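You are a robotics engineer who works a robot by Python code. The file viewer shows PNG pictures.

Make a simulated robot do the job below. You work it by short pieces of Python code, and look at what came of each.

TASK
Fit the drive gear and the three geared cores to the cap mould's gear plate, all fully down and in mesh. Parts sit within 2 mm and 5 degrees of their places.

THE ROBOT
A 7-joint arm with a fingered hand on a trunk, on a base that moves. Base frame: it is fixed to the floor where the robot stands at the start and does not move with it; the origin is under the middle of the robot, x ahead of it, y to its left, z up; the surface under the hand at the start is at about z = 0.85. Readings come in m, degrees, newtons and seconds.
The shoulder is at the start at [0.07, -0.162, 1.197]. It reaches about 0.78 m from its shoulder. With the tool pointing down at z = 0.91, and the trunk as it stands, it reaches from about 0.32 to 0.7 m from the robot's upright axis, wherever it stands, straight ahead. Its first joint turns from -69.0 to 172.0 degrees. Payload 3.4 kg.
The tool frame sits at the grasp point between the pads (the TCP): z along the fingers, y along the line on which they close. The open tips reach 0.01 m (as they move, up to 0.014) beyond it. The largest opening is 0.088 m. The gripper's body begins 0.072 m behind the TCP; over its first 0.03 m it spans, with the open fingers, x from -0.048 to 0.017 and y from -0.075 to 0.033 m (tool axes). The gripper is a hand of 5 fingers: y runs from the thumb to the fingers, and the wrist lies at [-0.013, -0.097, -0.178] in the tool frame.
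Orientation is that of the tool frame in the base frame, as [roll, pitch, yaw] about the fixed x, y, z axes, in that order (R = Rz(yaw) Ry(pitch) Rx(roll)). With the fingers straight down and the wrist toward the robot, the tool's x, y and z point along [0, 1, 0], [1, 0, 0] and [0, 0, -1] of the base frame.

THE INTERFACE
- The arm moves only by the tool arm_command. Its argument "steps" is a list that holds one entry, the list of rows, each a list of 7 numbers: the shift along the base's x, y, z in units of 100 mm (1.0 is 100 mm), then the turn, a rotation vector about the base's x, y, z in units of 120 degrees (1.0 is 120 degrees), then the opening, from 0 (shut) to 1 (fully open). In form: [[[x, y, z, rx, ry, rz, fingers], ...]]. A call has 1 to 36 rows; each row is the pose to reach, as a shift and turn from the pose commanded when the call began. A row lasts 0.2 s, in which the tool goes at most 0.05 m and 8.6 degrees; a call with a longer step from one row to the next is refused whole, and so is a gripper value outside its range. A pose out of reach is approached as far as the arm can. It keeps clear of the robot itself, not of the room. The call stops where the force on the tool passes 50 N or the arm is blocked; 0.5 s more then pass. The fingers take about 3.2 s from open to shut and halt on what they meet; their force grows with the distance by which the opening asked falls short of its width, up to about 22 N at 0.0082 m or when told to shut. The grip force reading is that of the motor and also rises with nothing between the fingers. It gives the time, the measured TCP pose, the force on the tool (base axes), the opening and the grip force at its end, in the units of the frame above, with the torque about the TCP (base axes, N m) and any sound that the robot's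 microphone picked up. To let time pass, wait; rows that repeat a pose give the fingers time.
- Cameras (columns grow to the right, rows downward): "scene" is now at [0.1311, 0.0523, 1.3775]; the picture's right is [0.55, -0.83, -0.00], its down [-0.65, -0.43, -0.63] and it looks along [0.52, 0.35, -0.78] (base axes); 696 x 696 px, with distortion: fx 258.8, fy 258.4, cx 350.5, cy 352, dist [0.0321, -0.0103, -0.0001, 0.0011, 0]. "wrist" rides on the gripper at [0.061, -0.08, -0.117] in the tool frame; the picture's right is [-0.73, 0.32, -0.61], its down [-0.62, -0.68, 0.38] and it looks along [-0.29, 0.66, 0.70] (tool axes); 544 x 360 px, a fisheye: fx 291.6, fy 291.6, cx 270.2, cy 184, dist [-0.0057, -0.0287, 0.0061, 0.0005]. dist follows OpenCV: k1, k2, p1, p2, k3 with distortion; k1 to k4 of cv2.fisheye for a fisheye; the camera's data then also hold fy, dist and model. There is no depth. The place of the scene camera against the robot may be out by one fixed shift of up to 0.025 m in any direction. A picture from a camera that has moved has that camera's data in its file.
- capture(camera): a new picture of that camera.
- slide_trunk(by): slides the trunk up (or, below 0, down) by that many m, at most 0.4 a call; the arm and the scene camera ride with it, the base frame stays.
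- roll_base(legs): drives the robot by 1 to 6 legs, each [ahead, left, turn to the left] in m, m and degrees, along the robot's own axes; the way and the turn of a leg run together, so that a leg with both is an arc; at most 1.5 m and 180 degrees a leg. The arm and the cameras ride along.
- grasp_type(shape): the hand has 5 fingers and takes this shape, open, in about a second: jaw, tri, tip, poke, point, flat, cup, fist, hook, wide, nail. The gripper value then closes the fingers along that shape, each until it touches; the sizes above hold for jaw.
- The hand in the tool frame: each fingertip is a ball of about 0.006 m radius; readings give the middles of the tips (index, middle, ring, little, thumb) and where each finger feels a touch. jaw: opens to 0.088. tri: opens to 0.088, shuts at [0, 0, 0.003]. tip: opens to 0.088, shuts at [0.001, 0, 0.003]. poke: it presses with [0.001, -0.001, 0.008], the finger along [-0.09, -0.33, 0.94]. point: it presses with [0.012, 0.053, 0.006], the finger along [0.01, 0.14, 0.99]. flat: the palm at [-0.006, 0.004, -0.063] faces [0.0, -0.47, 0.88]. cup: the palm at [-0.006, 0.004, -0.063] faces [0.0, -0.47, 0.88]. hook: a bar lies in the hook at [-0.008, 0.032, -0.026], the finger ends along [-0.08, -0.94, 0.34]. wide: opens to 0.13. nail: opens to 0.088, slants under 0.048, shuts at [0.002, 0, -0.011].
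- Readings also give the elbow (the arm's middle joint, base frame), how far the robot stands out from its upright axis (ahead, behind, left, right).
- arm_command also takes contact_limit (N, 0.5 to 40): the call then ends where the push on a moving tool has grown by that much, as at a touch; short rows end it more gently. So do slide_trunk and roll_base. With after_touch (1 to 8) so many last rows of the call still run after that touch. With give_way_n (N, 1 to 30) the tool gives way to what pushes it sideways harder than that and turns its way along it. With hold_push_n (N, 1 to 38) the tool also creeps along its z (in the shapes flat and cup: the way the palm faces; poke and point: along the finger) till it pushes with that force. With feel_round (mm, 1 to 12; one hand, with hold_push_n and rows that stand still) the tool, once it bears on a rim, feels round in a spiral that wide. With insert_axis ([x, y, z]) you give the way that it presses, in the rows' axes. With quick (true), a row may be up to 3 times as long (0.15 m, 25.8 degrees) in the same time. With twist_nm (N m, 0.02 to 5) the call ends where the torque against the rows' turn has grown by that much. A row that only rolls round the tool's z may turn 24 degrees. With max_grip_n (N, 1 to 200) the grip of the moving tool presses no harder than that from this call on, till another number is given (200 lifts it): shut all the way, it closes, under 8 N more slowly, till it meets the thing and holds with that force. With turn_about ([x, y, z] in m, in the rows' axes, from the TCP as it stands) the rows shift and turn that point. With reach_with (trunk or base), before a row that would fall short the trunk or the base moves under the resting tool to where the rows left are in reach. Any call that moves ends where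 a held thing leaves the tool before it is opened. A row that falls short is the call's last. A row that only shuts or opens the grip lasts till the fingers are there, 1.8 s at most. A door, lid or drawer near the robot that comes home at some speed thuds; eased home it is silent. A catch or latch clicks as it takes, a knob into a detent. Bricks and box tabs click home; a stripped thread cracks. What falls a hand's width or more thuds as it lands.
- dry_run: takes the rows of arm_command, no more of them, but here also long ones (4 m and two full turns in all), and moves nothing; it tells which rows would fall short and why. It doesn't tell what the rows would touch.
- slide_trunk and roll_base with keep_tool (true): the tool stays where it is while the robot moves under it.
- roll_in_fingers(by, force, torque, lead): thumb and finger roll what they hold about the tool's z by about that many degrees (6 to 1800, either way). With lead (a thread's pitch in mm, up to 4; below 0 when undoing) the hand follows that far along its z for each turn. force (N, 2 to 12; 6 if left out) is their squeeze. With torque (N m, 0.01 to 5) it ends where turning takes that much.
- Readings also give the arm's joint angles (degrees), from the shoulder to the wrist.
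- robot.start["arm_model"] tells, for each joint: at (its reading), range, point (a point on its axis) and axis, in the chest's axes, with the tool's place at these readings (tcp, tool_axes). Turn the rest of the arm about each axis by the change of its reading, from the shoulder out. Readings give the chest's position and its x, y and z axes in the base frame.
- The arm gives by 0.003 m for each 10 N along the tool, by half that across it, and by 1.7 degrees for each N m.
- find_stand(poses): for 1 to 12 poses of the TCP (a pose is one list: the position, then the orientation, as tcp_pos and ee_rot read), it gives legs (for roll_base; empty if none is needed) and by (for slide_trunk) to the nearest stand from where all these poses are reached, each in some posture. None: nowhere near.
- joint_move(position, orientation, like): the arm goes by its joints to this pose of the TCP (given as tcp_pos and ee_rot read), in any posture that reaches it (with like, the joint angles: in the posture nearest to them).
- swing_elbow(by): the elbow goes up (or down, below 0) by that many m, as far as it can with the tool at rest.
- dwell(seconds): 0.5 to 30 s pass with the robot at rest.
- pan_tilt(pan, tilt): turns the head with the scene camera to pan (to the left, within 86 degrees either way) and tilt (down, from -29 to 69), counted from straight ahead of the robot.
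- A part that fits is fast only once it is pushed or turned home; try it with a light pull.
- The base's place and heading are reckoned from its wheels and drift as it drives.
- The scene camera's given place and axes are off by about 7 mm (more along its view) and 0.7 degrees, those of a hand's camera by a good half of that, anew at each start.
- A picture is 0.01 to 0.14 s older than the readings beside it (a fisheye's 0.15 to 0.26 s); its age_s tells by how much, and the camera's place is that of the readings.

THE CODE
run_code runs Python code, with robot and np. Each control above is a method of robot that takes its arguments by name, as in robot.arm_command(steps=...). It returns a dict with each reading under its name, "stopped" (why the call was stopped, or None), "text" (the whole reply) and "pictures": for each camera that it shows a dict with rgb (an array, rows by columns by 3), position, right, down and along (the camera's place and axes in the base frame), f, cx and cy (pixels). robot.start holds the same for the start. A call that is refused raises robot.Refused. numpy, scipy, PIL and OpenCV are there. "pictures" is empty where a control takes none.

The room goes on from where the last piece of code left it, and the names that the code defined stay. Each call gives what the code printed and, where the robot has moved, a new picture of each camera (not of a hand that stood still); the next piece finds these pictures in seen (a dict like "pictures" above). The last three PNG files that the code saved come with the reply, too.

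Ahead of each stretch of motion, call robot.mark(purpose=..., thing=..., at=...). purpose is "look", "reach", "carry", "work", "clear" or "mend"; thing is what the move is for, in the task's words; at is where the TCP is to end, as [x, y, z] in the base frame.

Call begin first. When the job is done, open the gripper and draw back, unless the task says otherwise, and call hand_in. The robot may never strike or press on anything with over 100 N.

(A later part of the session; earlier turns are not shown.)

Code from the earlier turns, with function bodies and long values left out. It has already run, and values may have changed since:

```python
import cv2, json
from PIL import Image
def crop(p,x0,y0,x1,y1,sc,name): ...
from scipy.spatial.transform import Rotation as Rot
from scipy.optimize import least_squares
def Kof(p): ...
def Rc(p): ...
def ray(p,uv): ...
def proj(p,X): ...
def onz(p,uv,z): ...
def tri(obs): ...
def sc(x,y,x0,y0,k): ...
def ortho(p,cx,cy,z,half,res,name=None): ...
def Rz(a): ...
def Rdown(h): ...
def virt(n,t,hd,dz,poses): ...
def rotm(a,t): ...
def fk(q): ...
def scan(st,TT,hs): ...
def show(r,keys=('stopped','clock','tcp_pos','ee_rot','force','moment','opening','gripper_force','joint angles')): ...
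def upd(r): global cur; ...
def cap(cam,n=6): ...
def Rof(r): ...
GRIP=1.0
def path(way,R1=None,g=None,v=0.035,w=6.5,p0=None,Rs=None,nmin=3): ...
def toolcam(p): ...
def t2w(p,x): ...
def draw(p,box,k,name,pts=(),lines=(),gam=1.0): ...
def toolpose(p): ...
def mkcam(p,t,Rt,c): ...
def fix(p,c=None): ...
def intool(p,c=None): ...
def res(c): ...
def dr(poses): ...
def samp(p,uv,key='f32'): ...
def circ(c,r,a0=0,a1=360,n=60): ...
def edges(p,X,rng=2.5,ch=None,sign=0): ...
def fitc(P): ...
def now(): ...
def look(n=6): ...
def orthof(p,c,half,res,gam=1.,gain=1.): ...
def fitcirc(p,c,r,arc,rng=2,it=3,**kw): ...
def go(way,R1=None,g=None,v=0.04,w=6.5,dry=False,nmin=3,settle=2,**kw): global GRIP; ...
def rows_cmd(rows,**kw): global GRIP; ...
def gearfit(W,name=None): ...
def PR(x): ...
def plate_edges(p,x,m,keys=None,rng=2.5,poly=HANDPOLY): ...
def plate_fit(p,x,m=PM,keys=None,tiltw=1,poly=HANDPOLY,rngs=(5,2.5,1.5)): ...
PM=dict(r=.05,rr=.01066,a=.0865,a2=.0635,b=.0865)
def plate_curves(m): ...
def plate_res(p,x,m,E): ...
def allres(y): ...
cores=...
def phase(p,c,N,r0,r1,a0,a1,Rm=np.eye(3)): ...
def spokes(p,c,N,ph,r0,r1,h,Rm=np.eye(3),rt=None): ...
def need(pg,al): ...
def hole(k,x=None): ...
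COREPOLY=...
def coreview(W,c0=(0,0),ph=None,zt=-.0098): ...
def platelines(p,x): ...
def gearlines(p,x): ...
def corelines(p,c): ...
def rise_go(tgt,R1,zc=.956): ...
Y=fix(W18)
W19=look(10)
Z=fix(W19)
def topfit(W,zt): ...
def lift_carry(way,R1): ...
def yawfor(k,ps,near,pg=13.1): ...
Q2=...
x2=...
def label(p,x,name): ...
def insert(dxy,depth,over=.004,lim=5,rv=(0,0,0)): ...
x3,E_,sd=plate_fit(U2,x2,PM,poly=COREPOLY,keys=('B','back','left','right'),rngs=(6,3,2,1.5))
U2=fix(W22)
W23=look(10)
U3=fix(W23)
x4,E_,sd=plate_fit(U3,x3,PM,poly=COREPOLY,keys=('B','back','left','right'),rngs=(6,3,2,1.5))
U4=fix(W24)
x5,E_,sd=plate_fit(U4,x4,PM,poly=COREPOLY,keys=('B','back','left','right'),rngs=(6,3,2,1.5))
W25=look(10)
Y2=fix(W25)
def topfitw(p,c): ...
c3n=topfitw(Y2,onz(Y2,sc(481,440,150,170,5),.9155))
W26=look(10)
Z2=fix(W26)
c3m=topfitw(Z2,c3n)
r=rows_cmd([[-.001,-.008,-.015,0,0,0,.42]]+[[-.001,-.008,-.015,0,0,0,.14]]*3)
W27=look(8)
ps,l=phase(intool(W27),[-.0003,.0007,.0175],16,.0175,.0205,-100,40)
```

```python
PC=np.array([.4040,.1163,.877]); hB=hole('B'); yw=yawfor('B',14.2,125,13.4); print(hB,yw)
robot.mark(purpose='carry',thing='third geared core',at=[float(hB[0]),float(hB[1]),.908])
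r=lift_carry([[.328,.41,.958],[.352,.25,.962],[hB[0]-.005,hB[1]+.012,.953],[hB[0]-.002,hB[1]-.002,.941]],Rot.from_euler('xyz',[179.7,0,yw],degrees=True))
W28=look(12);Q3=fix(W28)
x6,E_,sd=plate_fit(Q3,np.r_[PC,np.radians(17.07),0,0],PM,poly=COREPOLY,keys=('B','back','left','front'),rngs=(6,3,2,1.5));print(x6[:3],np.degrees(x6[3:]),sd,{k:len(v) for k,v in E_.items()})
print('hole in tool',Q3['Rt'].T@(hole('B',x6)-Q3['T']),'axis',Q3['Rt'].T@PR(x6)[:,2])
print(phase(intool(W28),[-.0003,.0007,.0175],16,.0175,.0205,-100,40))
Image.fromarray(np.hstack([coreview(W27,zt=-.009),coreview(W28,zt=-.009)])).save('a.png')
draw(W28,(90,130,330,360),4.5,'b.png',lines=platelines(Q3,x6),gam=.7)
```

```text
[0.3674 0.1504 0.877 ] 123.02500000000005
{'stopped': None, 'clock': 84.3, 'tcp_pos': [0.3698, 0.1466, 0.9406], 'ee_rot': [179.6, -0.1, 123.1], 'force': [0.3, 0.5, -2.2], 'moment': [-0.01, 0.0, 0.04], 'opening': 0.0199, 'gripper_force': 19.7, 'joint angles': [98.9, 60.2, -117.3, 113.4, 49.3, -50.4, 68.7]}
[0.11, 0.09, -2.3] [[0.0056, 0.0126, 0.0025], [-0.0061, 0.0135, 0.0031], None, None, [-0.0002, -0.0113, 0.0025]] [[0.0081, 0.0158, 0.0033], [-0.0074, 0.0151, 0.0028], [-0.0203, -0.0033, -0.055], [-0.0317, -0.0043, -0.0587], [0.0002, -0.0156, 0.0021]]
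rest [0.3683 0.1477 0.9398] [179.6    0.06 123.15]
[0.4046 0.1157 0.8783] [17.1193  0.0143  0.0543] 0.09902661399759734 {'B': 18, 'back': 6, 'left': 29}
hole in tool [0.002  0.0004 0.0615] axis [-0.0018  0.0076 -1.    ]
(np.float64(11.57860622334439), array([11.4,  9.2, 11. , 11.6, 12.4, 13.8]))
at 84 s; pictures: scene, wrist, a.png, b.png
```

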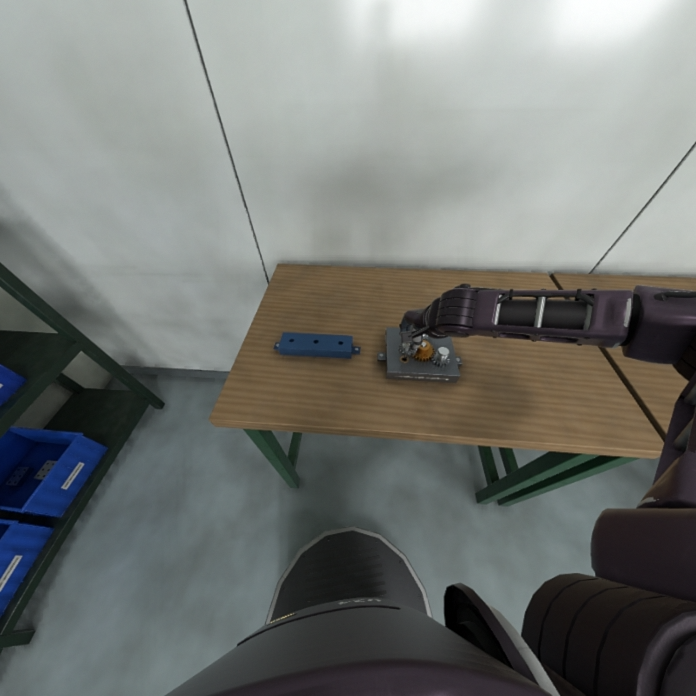

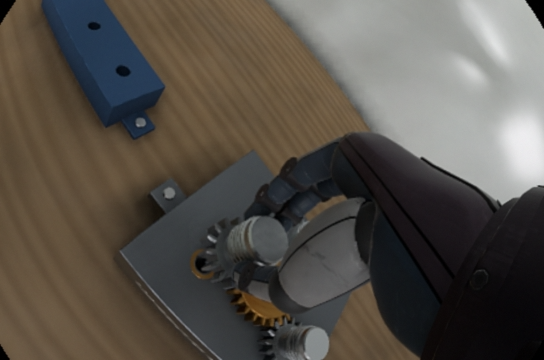

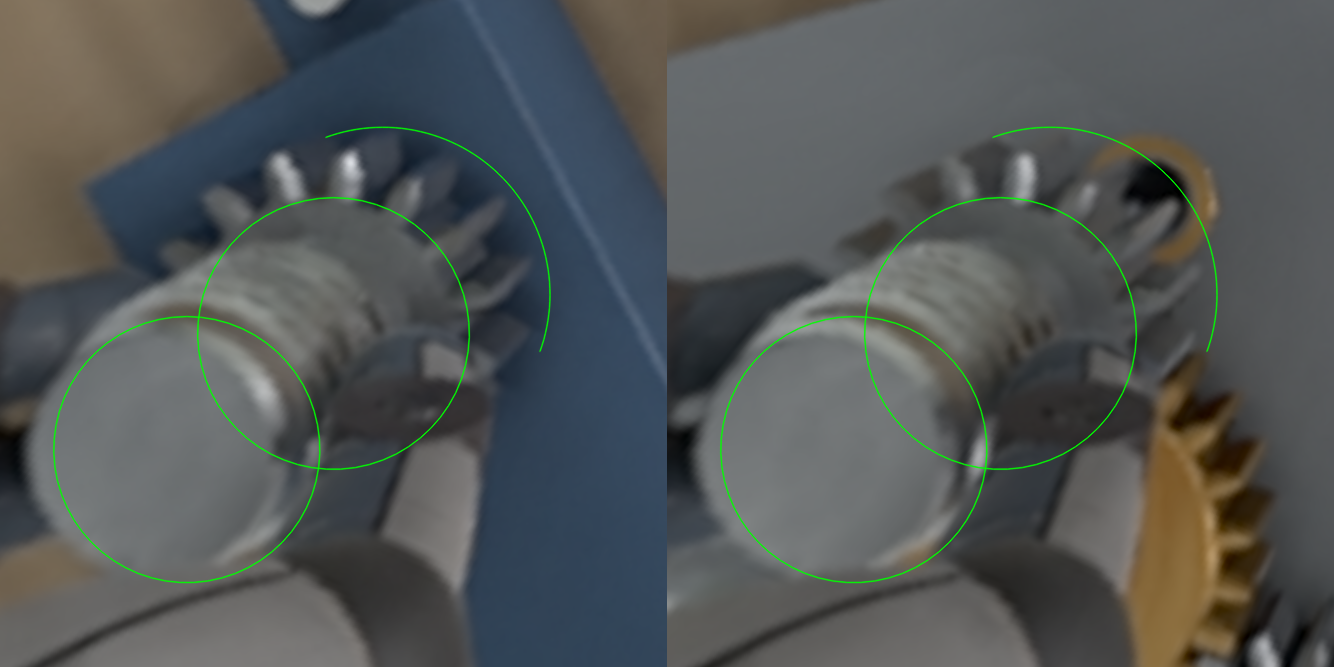

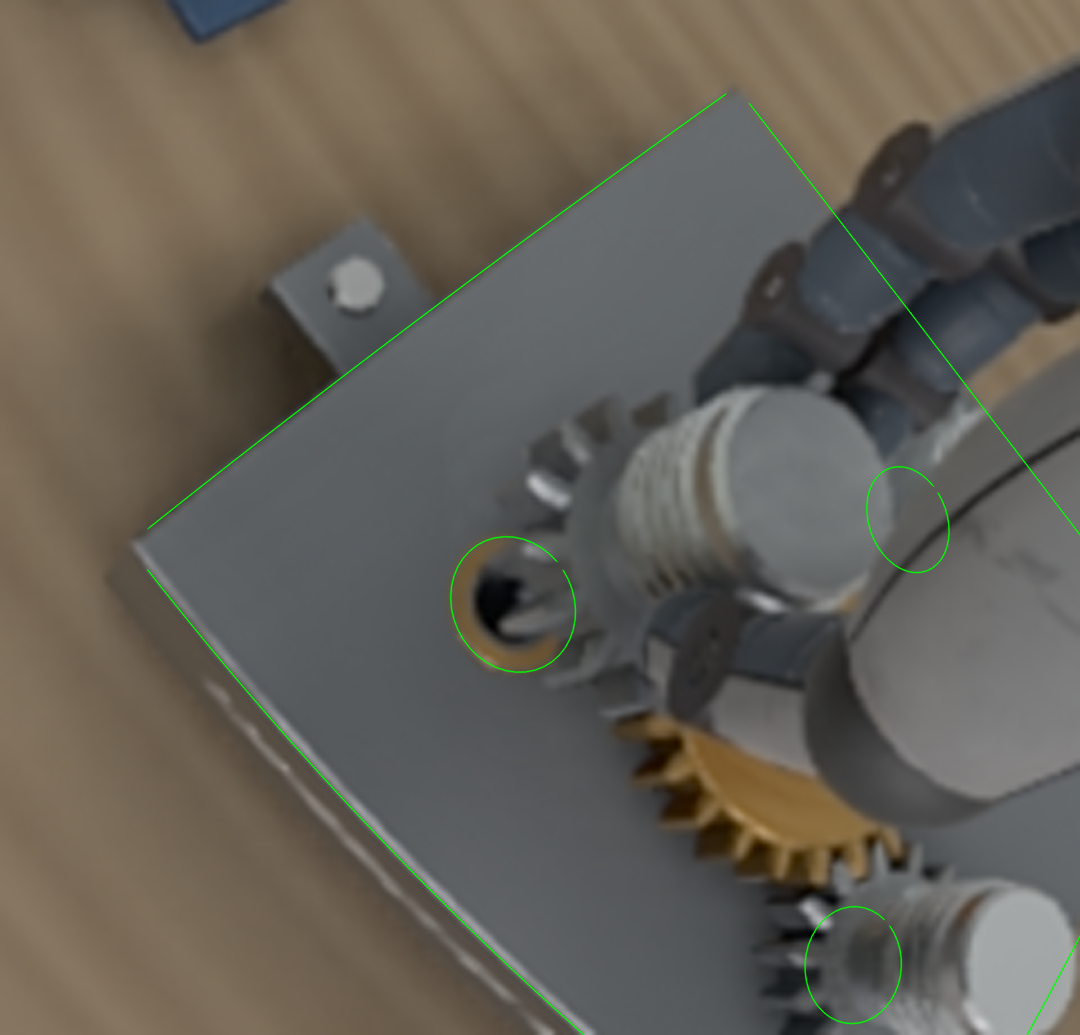

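```python
pg,l=phase(Q3,x6[:3]+[0,0,.011],24,.028,.031,170,246);print(pg,l,need(pg,np.degrees(x6[3])+120))
dx,dy,da=-.0018,.0011,-2.6
ds=[.001,.002,.004,.006,.008,.010,.013,.016,.019,.022,.025,.028,.030,.032,.034,.036,.038]
rows=[[dx*10*min(1,(i+1)/2),dy*10*min(1,(i+1)/2),-d*10,0,0,da/120*min(1,(i+1)/2),GRIP] for i,d in enumerate(ds)]
r=rows_cmd(rows,contact_limit=6); show(r)
W29=look(10);U5=fix(W29)
x7,E_,sd=plate_fit(U5,x6,PM,poly=COREPOLY,keys=('back','left','right'),rngs=(6,3,2,1.5));print(x7[:3],np.degrees(x7[3:]),sd,{k:len(v) for k,v in E_.items()})
print('hole in tool',U5['Rt'].T@(hole('B',x6)-U5['T']))
draw(W29,(120,130,380,360),4.5,'a.png',lines=corelines(U5,hole('B',x6))+corelines(U5,hole('C',x6))+platelines(U5,x6)[3:],gam=.7)
```

```text
14.135962396458181 [13.7 13.9 14.4 14.4 14.2] 17.844417936444643
{'stopped': "stopped in row 12: the force on the tool changed by as much as was asked; the commanded pose now lies on the row's line, as far along as the tool got", 'clock': 87.2, 'tcp_pos': [0.3667, 0.1479, 0.9218], 'ee_rot': [179.9, -0.3, 120.2], 'force': [-0.9, 0.4, -1.1], 'moment': [-0.03, 0.02, 0.05], 'opening': 0.0202, 'gripper_force': 20.0, 'joint angles': [95.0, 58.9, -116.4, 113.0, 44.8, -51.7, 74.5]}
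rest [0.3662 0.1483 0.9217] [179.75  -0.11 120.3 ]
[0.4059 0.1141 0.8789] [16.9511 -0.0079 -0.0068] 0.08173614780703431 {'back': 6, 'left': 26, 'right': 18}
hole in tool [0.0002 0.002  0.0434]
at 87 s; pictures: scene, wrist, a.png
```

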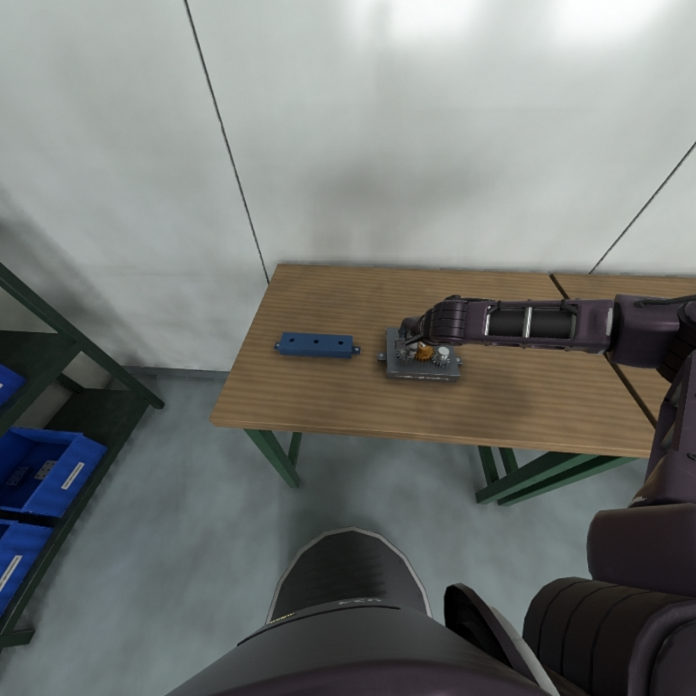

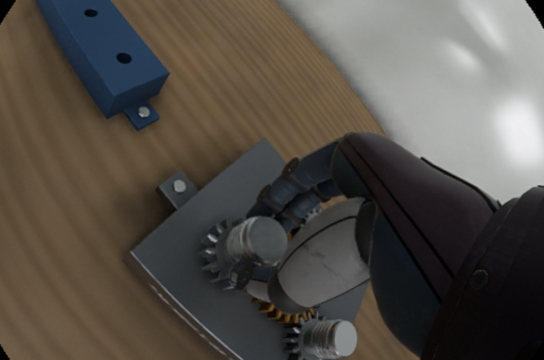

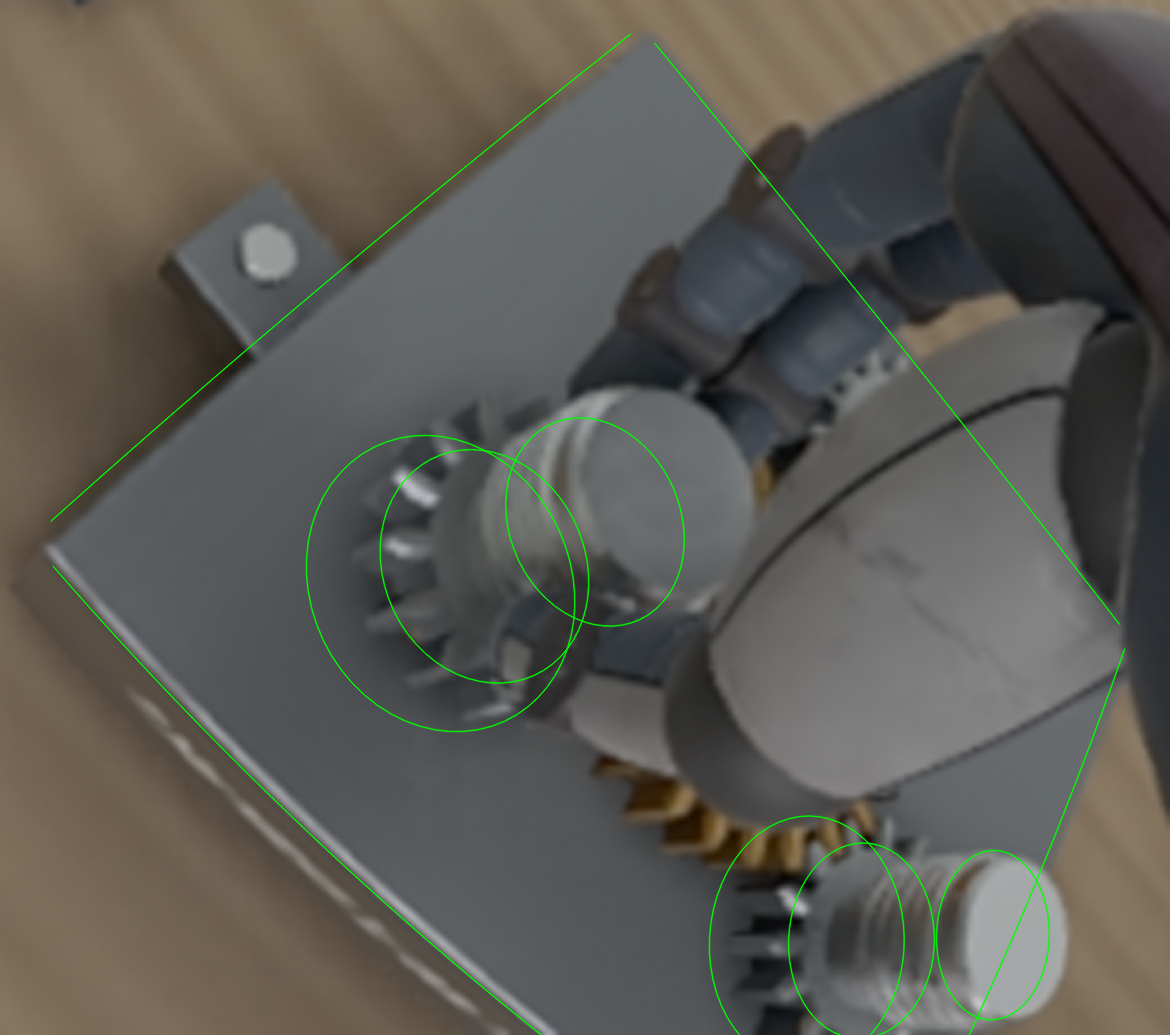

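```python
print('hole in tool',U5['Rt'].T@(hole('B',x7)-U5['T']))
pg,l=phase(U5,x7[:3]+[0,0,.011],24,.028,.031,185,246);print(pg,l,need(pg,np.degrees(x7[3])+120))
print(phase(intool(W29),[-.0003,.0007,.0175],16,.0175,.0205,-100,40),phase(intool(W29),[0,.0018,.0175],16,.0175,.0205,-100,40))
print('core C',phase(U4,hole('C',x5)+[0,0,.011],16,.0175,.0205,65,250),phase(U5,hole('C',x7)+[0,0,.011],16,.0175,.0205,50,200))
Image.fromarray(np.hstack([coreview(W23,zt=-.009),coreview(W29,zt=-.009)])).save('a.png')
draw(W29,(230,270,370,360),8,'b.png',lines=corelines(U5,hole('C',x7))+spokes(U5,x7[:3]+[0,0,.012],24,14,.0269,.0325,.012),gam=.7)
```

```text
hole in tool [-0.0017  0.0025  0.0429]
0.5965762042996428 [1.3 0.4 0.3 0.4] 15.232834493699443
(np.float64(13.064600239032158), array([13.2, 10.4, 12. , 12.6, 14.2, 16.2])) (np.float64(10.702142737507721), array([12.5,  8.3,  9.2,  9.6, 10.9, 13.8]))
core C (np.float64(8.180591579100398), array([16.1,  3.9,  6.4,  7.5,  8.2,  8.8, 10.1, 18.9])) (np.float64(7.915915882691368), array([14.1,  0.2,  7.5,  8.1,  7.2,  8.3]))
at 87 s; pictures: a.png, b.png
```

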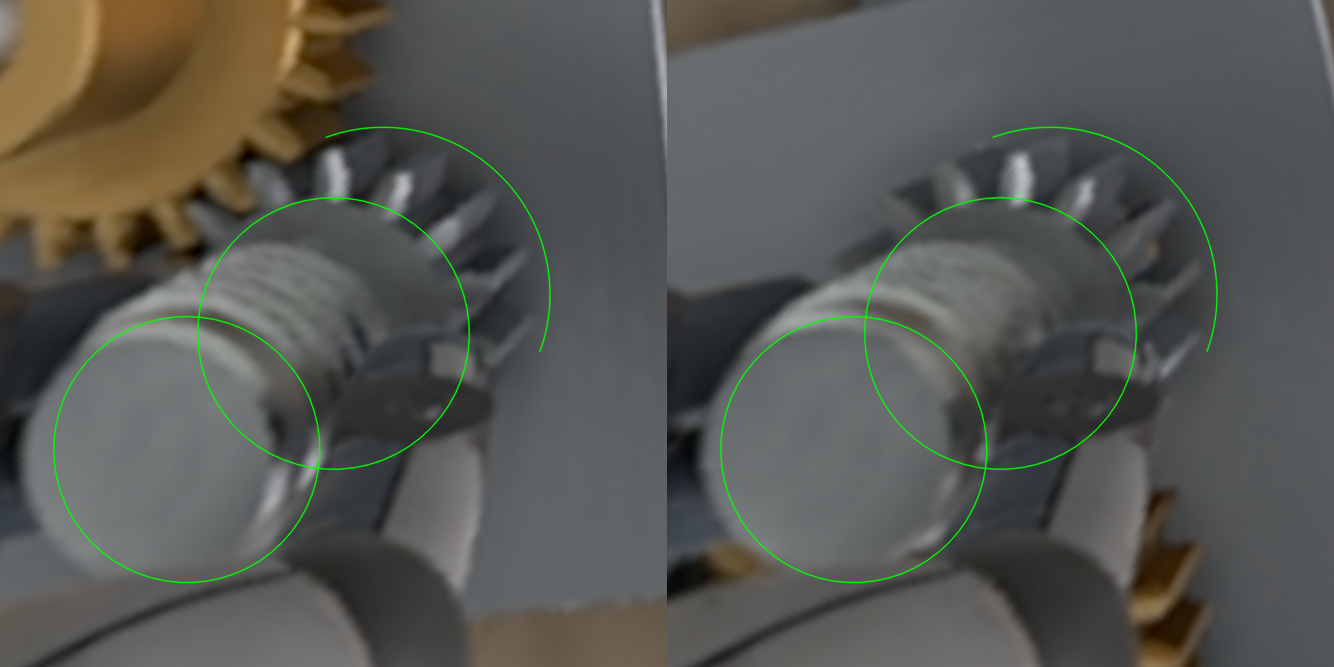

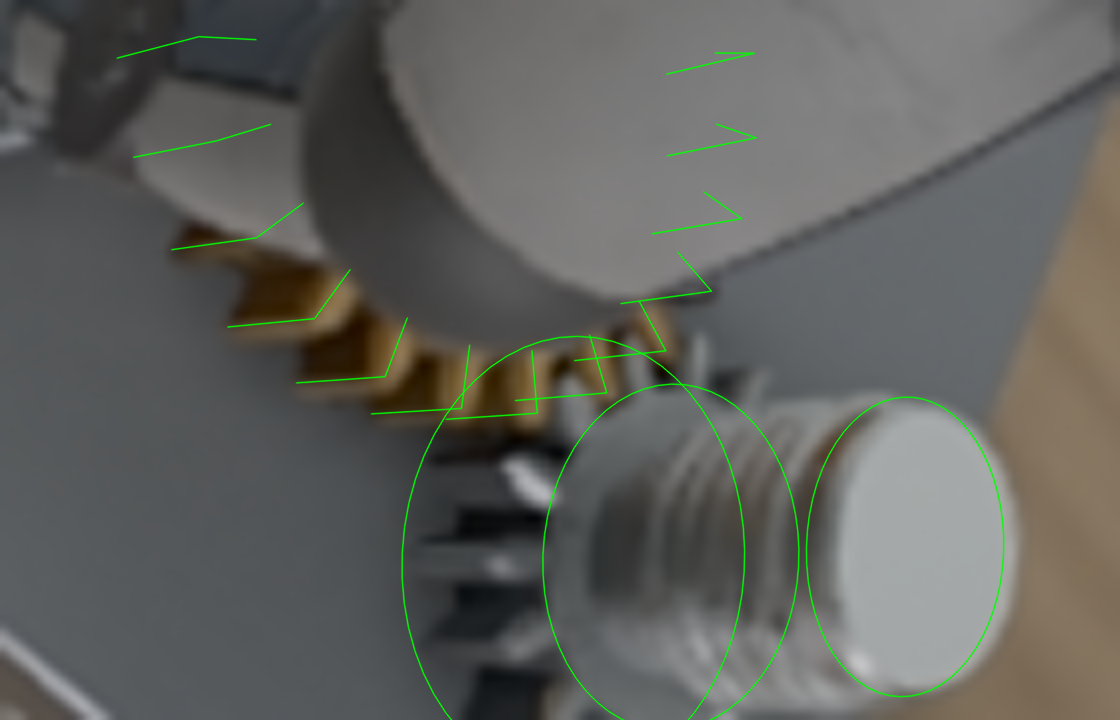

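```python
W29=look(24);U5=fix(W29)
def ridge(p,X,rng=4):
    uv=proj(p,X); t=np.gradient(uv,axis=0); t/=np.linalg.norm(t,axis=1)[:,None]; nrm=np.c_[-t[:,1],t[:,0]]
    ss=np.arange(-rng,rng+.01,.1); I=samp(p,uv[:,None]+ss[None,:,None]*nrm[:,None]).sum(-1)
    e=uv+ss[I.argmax(1)][:,None]*nrm; return e[(e[:,1]<354)&(e[:,0]>5)]
def inplate(p,x,e,h=0):
    R=PR(x);o=R.T@(p['position']-x[:3]);d=ray(p,e)@R; return o+d*((h-o[2])/d[:,2])[:,None]
a2s=[]
for p,x in ((Q2,x2),(U2,x3),(U3,x4),(U4,x5)):
    e=ridge(p,plate_curves(PM)['front']@PR(x).T+x[:3]); P=inplate(p,x,e); a2s.append(np.median(P[:,0]))
    tp=[topfitw(p,hole(k,x)+[0,0,.0385])-hole(k,x) for k in 'AC']
    print(np.median(P[:,0]),np.std(P[:,0]),tp)
a2r=np.mean(a2s)
def fit2(p,x,keys):
    for it in range(3):
        E=plate_edges(p,x,PM,keys,2.5,COREPOLY); e=ridge(p,plate_curves(PM)['front']@PR(x).T+x[:3])
        o=least_squares(lambda y:np.r_[plate_res(p,y,PM,E),(inplate(p,y,e)[:,0]-a2r)*400,3*(np.degrees(y[4:6])-[.1,-.3])],x,loss='soft_l1',f_scale=.2,x_scale=.001);x=o.x
    print(x[:3],np.degrees(x[3:]),np.std(o.fun)); return x
x6b=fit2(Q3,x6,('B','back','left','right'));x7b=fit2(U5,x7,('back','left','right'))
for p,x in ((Q3,x6b),(U5,x7b)):
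    print('hole in tool',p['Rt'].T@(hole('B',x)-p['T']),'C top',topfitw(p,hole('C',x)+[0,0,.0385])-hole('C',x),phase(p,x[:3]+[0,0,.011],24,.028,.031,185,246))
hb=hole('B',x7b)
im=orthof(U5,hb+[0,0,.012],.035,.00007,.7,1.3);n=im.shape[0];cv2.circle(im,(n//2,n//2),int(.021/.00007),(0,255,0),1);cv2.circle(im,(n//2,n//2),2,(0,255,0),1)
Image.fromarray(im).save('a.png')
im=orthof(U4,hole('C',x5),.035,.00007,.7,1.3);cv2.circle(im,(n//2,n//2),int(.021/.00007),(0,255,0),1);cv2.circle(im,(n//2,n//2),2,(0,255,0),1)
Image.fromarray(im).save('b.png')
```

```text
rest [0.3662 0.1483 0.9217] [179.75  -0.11 120.3 ]
-0.06620741007656954 0.00128014543671025 [array([0.0016, 0.0005, 0.0385]), array([0.0032, 0.0011, 0.0385])]
-0.06625722648046452 0.0006740164925595417 [array([0.0021, 0.0005, 0.0385]), array([-0.002 , -0.0022,  0.0385])]
-0.0663032329726741 0.000609762919489946 [array([0.0029, 0.0009, 0.0385]), array([ 0.0012, -0.0007,  0.0385])]
-0.06630186112023112 0.0006861608945414041 [array([0.0029, 0.0008, 0.0385]), array([ 0.001 , -0.0001,  0.0385])]
[0.4053 0.1158 0.8772] [17.2177  0.1358 -0.288 ] 0.27092059693977605
[0.4058 0.114  0.8786] [17.0216  0.0713 -0.2866] 0.07032327522421386
hole in tool [0.0017 0.001  0.0627] C top [ 0.0008 -0.001   0.0385] (np.float64(0.07447312061415982), array([14.8,  0.4,  0.2, 14.9]))
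hole in tool [-0.0018  0.0023  0.0432] C top [ 0.0016 -0.0016  0.0385] (np.float64(0.9132316915958714), array([1.4, 0.7, 0.7, 0.9]))
at 87 s; pictures: a.png, b.png
```

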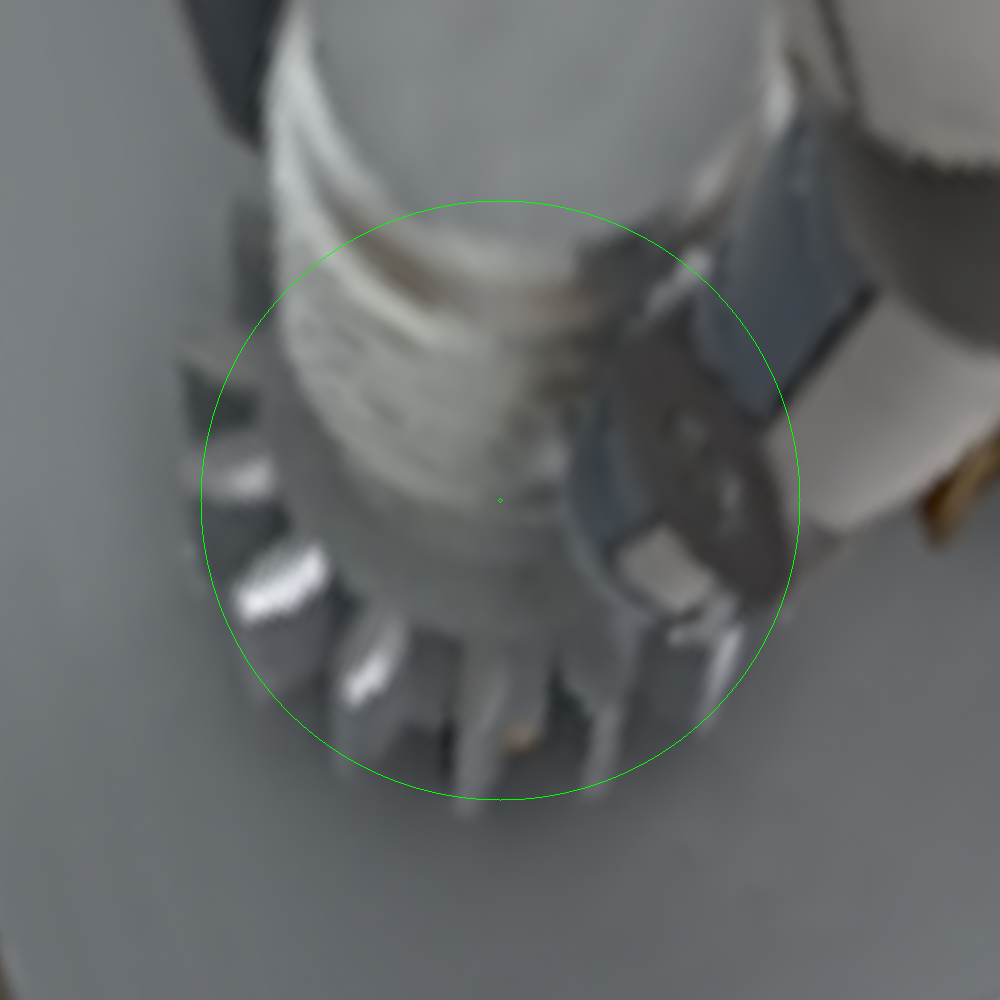

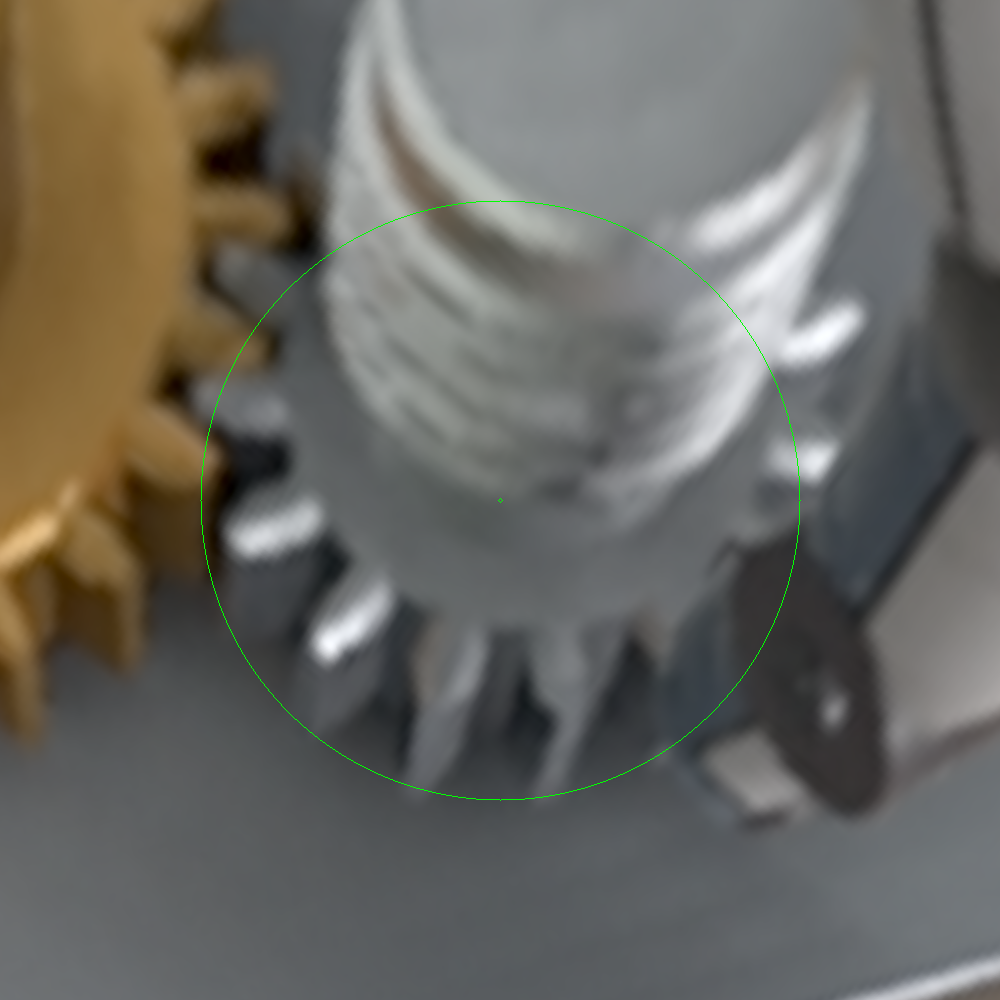

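```python
def orthog(p,c,half=.04,res=.0001,rs=(.021,)):
    im=orthof(p,c,half,res,.7,1.3);n=im.shape[0]
    for r_ in rs: cv2.circle(im,(n//2,n//2),int(round(r_/res)),(0,255,0),1,cv2.LINE_AA)
    cv2.circle(im,(n//2,n//2),2,(0,255,0),1); return im
Image.fromarray(orthog(Y2,np.r_[c3n[:2],.876],.07,.00012)).save('a.png')
Image.fromarray(orthog(Y,np.r_[topfitw(Y,cores[1])[:2],.876],.09,.00015)).save('b.png')
for p,ct,uvh in ((Y2,c3n,sc(564,870,150,170,5)),(Y,topfitw(Y,cores[1]),sc(584,1033,100,40,3.5))):
    for zr in (.873,.875,.877):
        x,sd,e=fitcirc(p,onz(p,uvh,zr),.006,(0,354),rng=3); print(zr,x,np.hypot(*(ct[:2]-x[:2])),np.degrees(np.arctan2(*(ct[:2]-x[:2])[::-1])))
```

```text
0.873 [0.3468 0.3784 0.0066] 0.0674372283814068 108.2883319761353
0.875 [0.3455 0.3791 0.0065] 0.06641615944966939 107.38917064974555
0.877 [0.3442 0.3797 0.0064] 0.06541740347403674 106.45698910564644
0.873 [0.3652 0.317  0.0065] 0.06780167997187606 108.1955677717766
0.875 [0.3639 0.3178 0.0064] 0.06665766210504705 107.36772697236518
0.877 [0.3626 0.3186 0.0063] 0.06552981407102874 106.51409246849107
at 87 s; pictures: a.png, b.png
```

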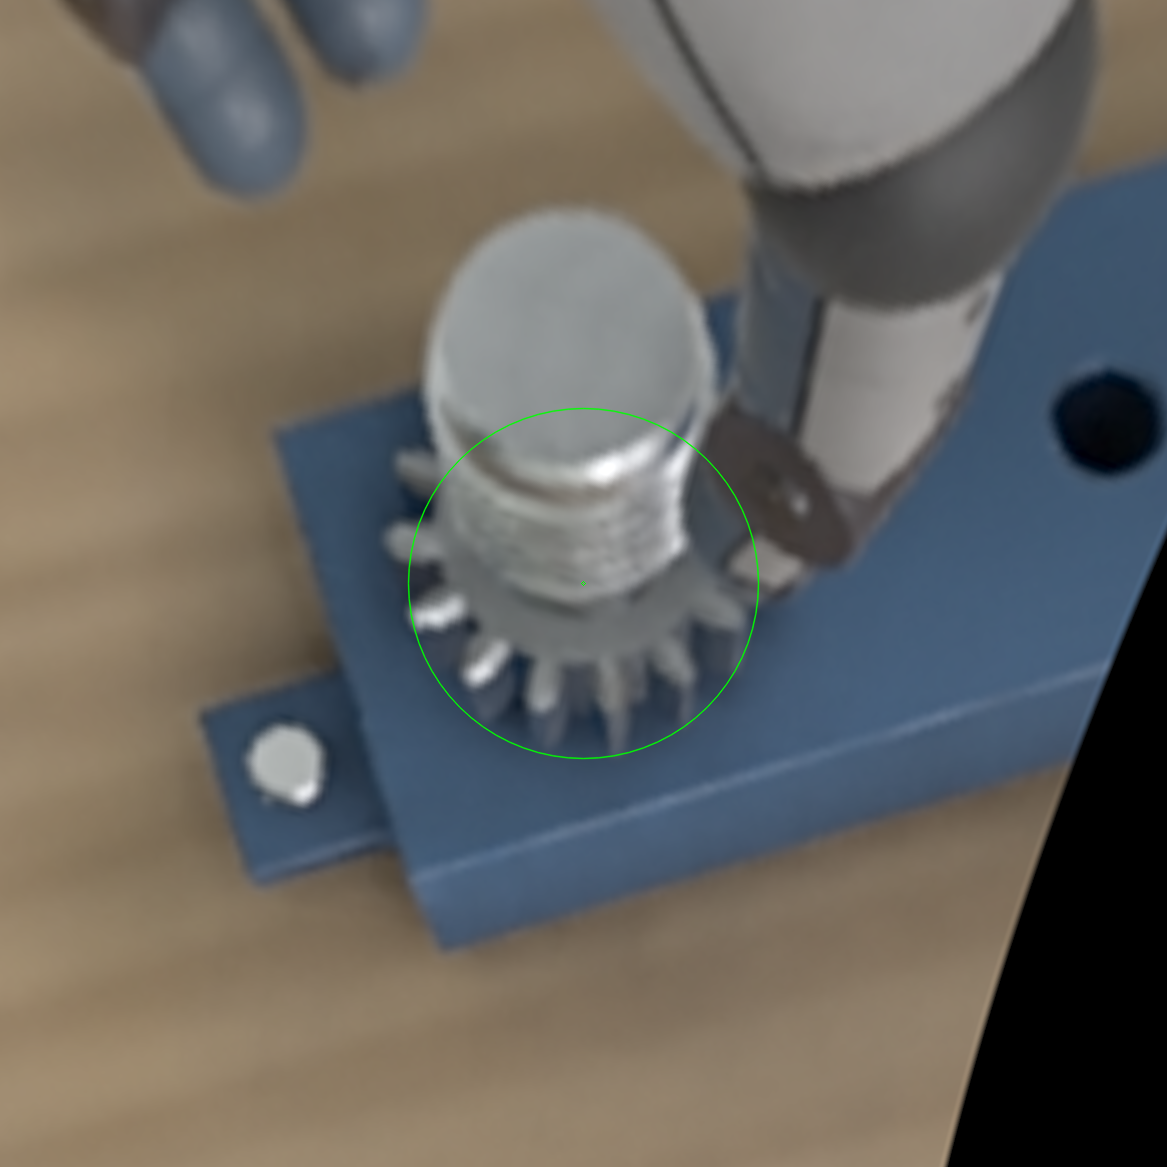

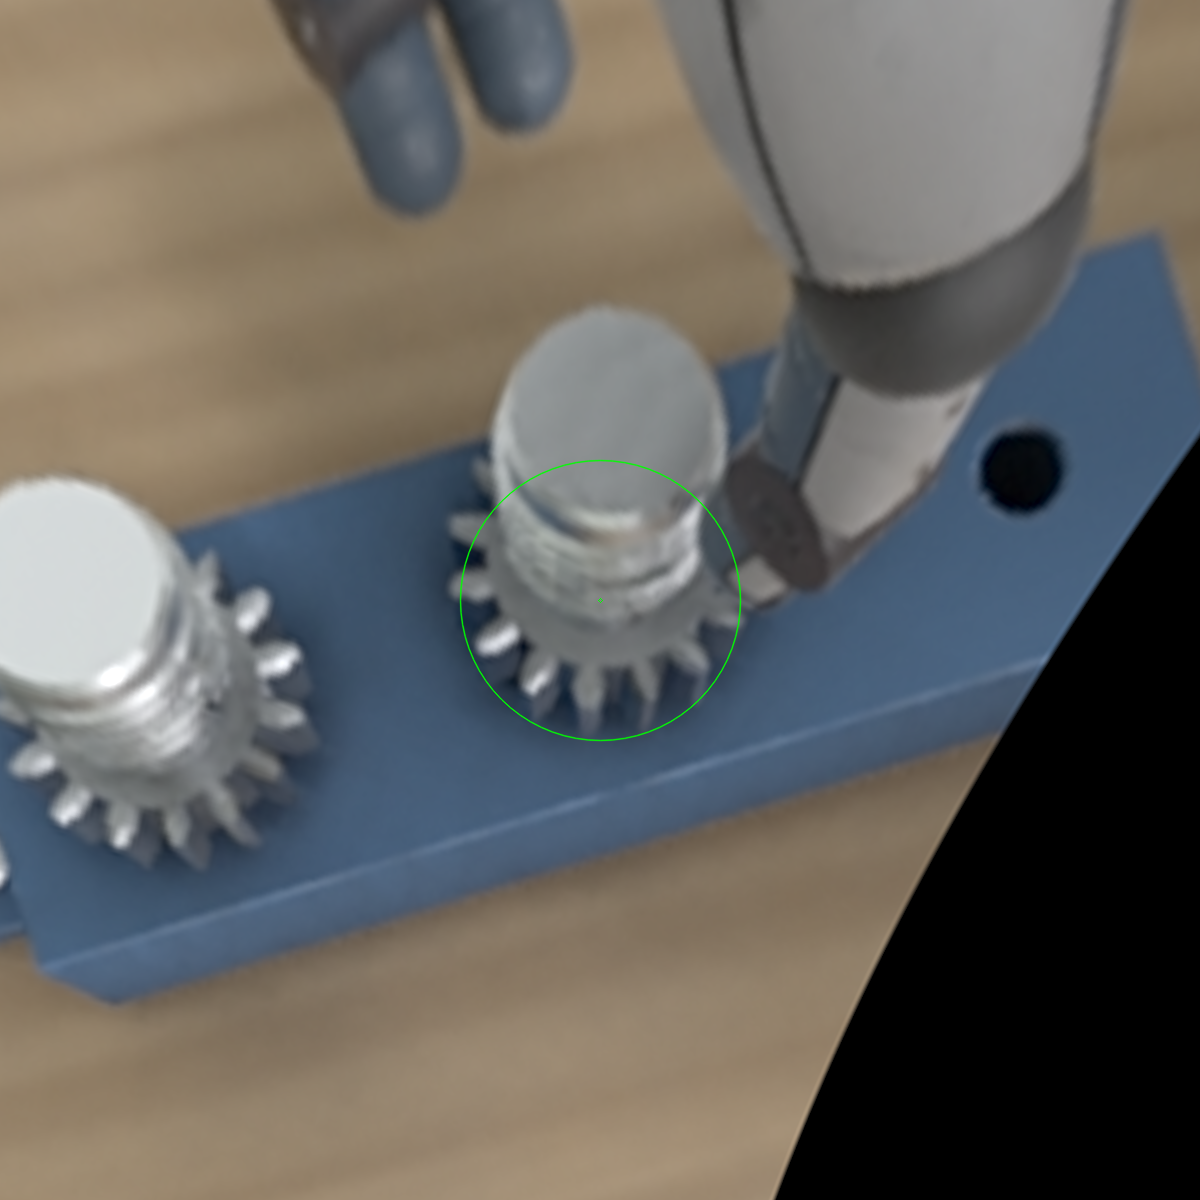

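```python
p0,_=now()
robot.mark(purpose='work',thing='third geared core',at=[float(p0[0]),float(p0[1]),.909])
seq=[(0,-2),(0,-5),(0,-8),(0,-9),(.001,-9),(.003,-9),(.006,-9),(.009,-9),(.011,-9),(.013,-9),(.015,-9),(.017,-9),(.019,-9)]
rows=[[0,0,-d*10,0,0,a/120,GRIP] for d,a in seq]
r=rows_cmd(rows,contact_limit=6,turn_about=[.002,.0005,0]); show(r)
W30=look(10);U6=fix(W30)
x8,E_,sd=plate_fit(U6,x7b,PM,poly=COREPOLY,keys=('back','left','right'),rngs=(6,3,2));x8=fit2(U6,x8,('back','left','right'))
print('hole in tool',U6['Rt'].T@(hole('B',x8)-U6['T']))
def corelines(p,c): return [proj(p,circ(c+[0,0,h],r_)) for h,r_ in ((.0,.0215),(.012,.016),(.04,.0129))]
draw(W30,(120,120,380,360),4.5,'a.png',lines=corelines(U6,hole('B',x8))+corelines(U6,hole('C',x8))+platelines(U6,x8)[3:],gam=.7)
```

```text
{'stopped': "stopped in row 12: the force on the tool changed by as much as was asked; the commanded pose now lies on the row's line, as far along as the tool got", 'clock': 90.1, 'tcp_pos': [0.3669, 0.1483, 0.9103], 'ee_rot': [179.7, 0.0, 111.1], 'force': [-0.7, -0.9, -0.4], 'moment': [-0.04, 0.03, -0.01], 'opening': 0.0195, 'gripper_force': 19.8, 'joint angles': [91.7, 56.7, -114.5, 113.2, 40.9, -59.1, 85.2]}
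rest [0.3661 0.1481 0.9101] [179.74   0.05 111.22]
[0.4057 0.1144 0.8784] [17.1242  0.0866 -0.2877] 0.05415242911855537
hole in tool [-0.0007  0.0028  0.0318]
at 90 s; pictures: scene, wrist, a.png
```

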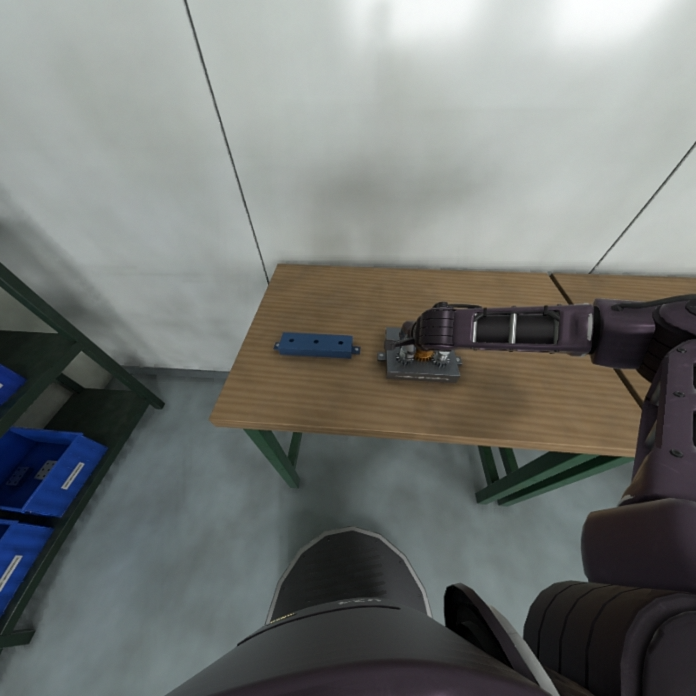

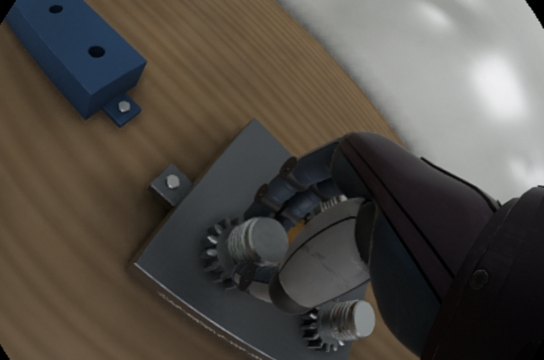

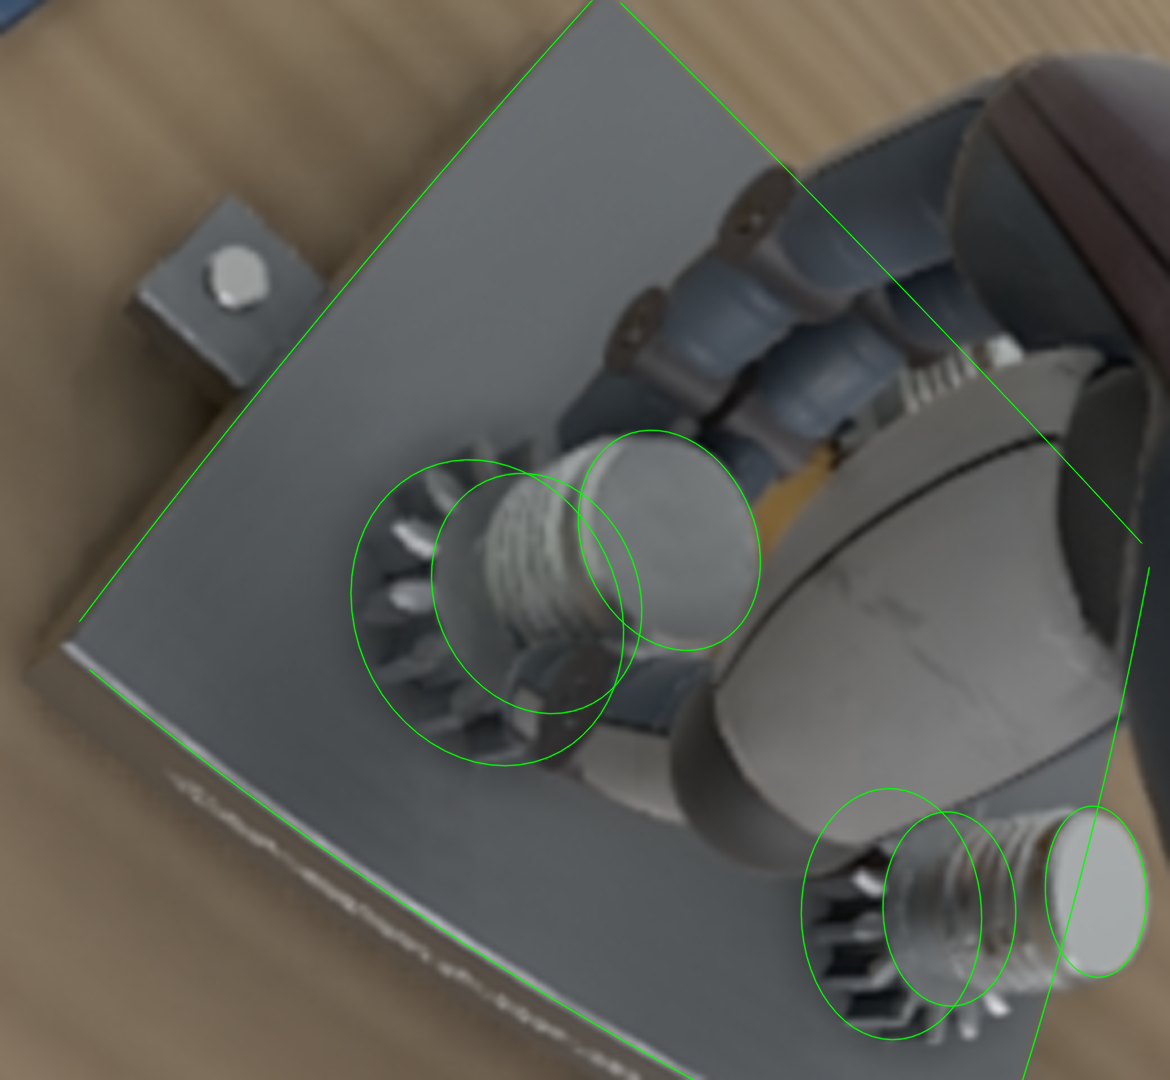

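```python
r=rows_cmd([[0,0,0,0,0,0,GRIP]]*5,hold_push_n=7); show(r); print(r.get('mean force'))
p0,_=now();print(p0)
robot.mark(purpose='clear',thing='third geared core',at=[.425,.035,1.02])
r=rows_cmd([[0,0,0,0,0,0,.47]]); show(r)
p0,Rs=now()
up=[.003,.011,.023,.036]
rows=[[0,0,u*10,0,0,0,GRIP] for u in up]; p1=p0+[0,0,up[-1]]
r2=path([[p1[0]+.006,p1[1]-.012,.975],[.425,.035,1.02]],Rdown(25),1.0,.025,6,p1,Rs)
for r_ in r2: r_[2]+=up[-1]*10
rows+=r2[1:]+[r2[-1]]*3
dd=robot.dry_run(steps=[[[float(x) for x in r_] for r_ in rows]])['text'].split('\n')[0];print(dd)
if dd.startswith('every'):
    r=rows_cmd(rows); show(r)
    W31=look(16);U7=fix(W31)
    x9,E_,sd=plate_fit(U7,x8,PM,poly=COREPOLY,keys=('back','left','right'),rngs=(6,3,2));x9=fit2(U7,x9,('back','left','right'))
    draw(W31,(50,130,220,290),6.5,'a.png',gam=.7)
    draw(W31,(50,130,220,290),6.5,'b.png',lines=sum([corelines(U7,hole(k,x9)) for k in 'ABC'],[])+gearlines(U7,x9)+platelines(U7,x9)[3:],gam=.7)
    Image.fromarray(orthof(U7,x9[:3]+[0,0,.011],.085,.00016,.7,1.2)).save('c.png')
    print([topfitw(U7,hole(k,x9)+[0,0,.04])-hole(k,x9) for k in 'ABC'])
```

```text
{'stopped': None, 'clock': 91.3, 'tcp_pos': [0.367, 0.1485, 0.9098], 'ee_rot': [179.6, 0.0, 111.1], 'force': [1.4, -3.6, 4.7], 'moment': [0.02, -0.02, -0.04], 'opening': 0.0194, 'gripper_force': 19.0, 'joint angles': [91.4, 56.5, -114.4, 112.9, 40.7, -59.1, 85.4]}
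[0.41, -2.97, 3.21]
[0.3665 0.1506 0.9095]
{'stopped': None, 'clock': 93.7, 'tcp_pos': [0.3679, 0.1503, 0.9095], 'ee_rot': [179.7, 0.0, 111.1], 'force': [0.5, -0.4, -0.3], 'moment': [-0.01, 0.0, 0.01], 'opening': 0.0416, 'gripper_force': 0.1, 'joint angles': [91.5, 56.6, -114.3, 113.0, 41.0, -59.1, 85.1]}
every row is in reach
{'stopped': None, 'clock': 97.0, 'tcp_pos': [0.4255, 0.0332, 1.0166], 'ee_rot': [179.8, -0.1, 114.8], 'force': [0.4, 0.3, -0.6], 'moment': [0.0, 0.0, -0.01], 'opening': 0.0874, 'gripper_force': 0.1, 'joint angles': [106.9, 76.3, -109.8, 106.9, 68.1, -56.3, 43.4]}
rest [0.4252 0.0342 1.0172] [179.83   0.02 115.  ]
[0.4043 0.117  0.8763] [17.1843  0.1377 -0.3264] 0.3753684796928644
[array([-0.    , -0.0006,  0.04  ]), array([-0.0003, -0.0006,  0.04  ]), array([-0.0011, -0.    ,  0.04  ])]
at 97 s; pictures: scene, wrist, a.png, b.png, c.png
```

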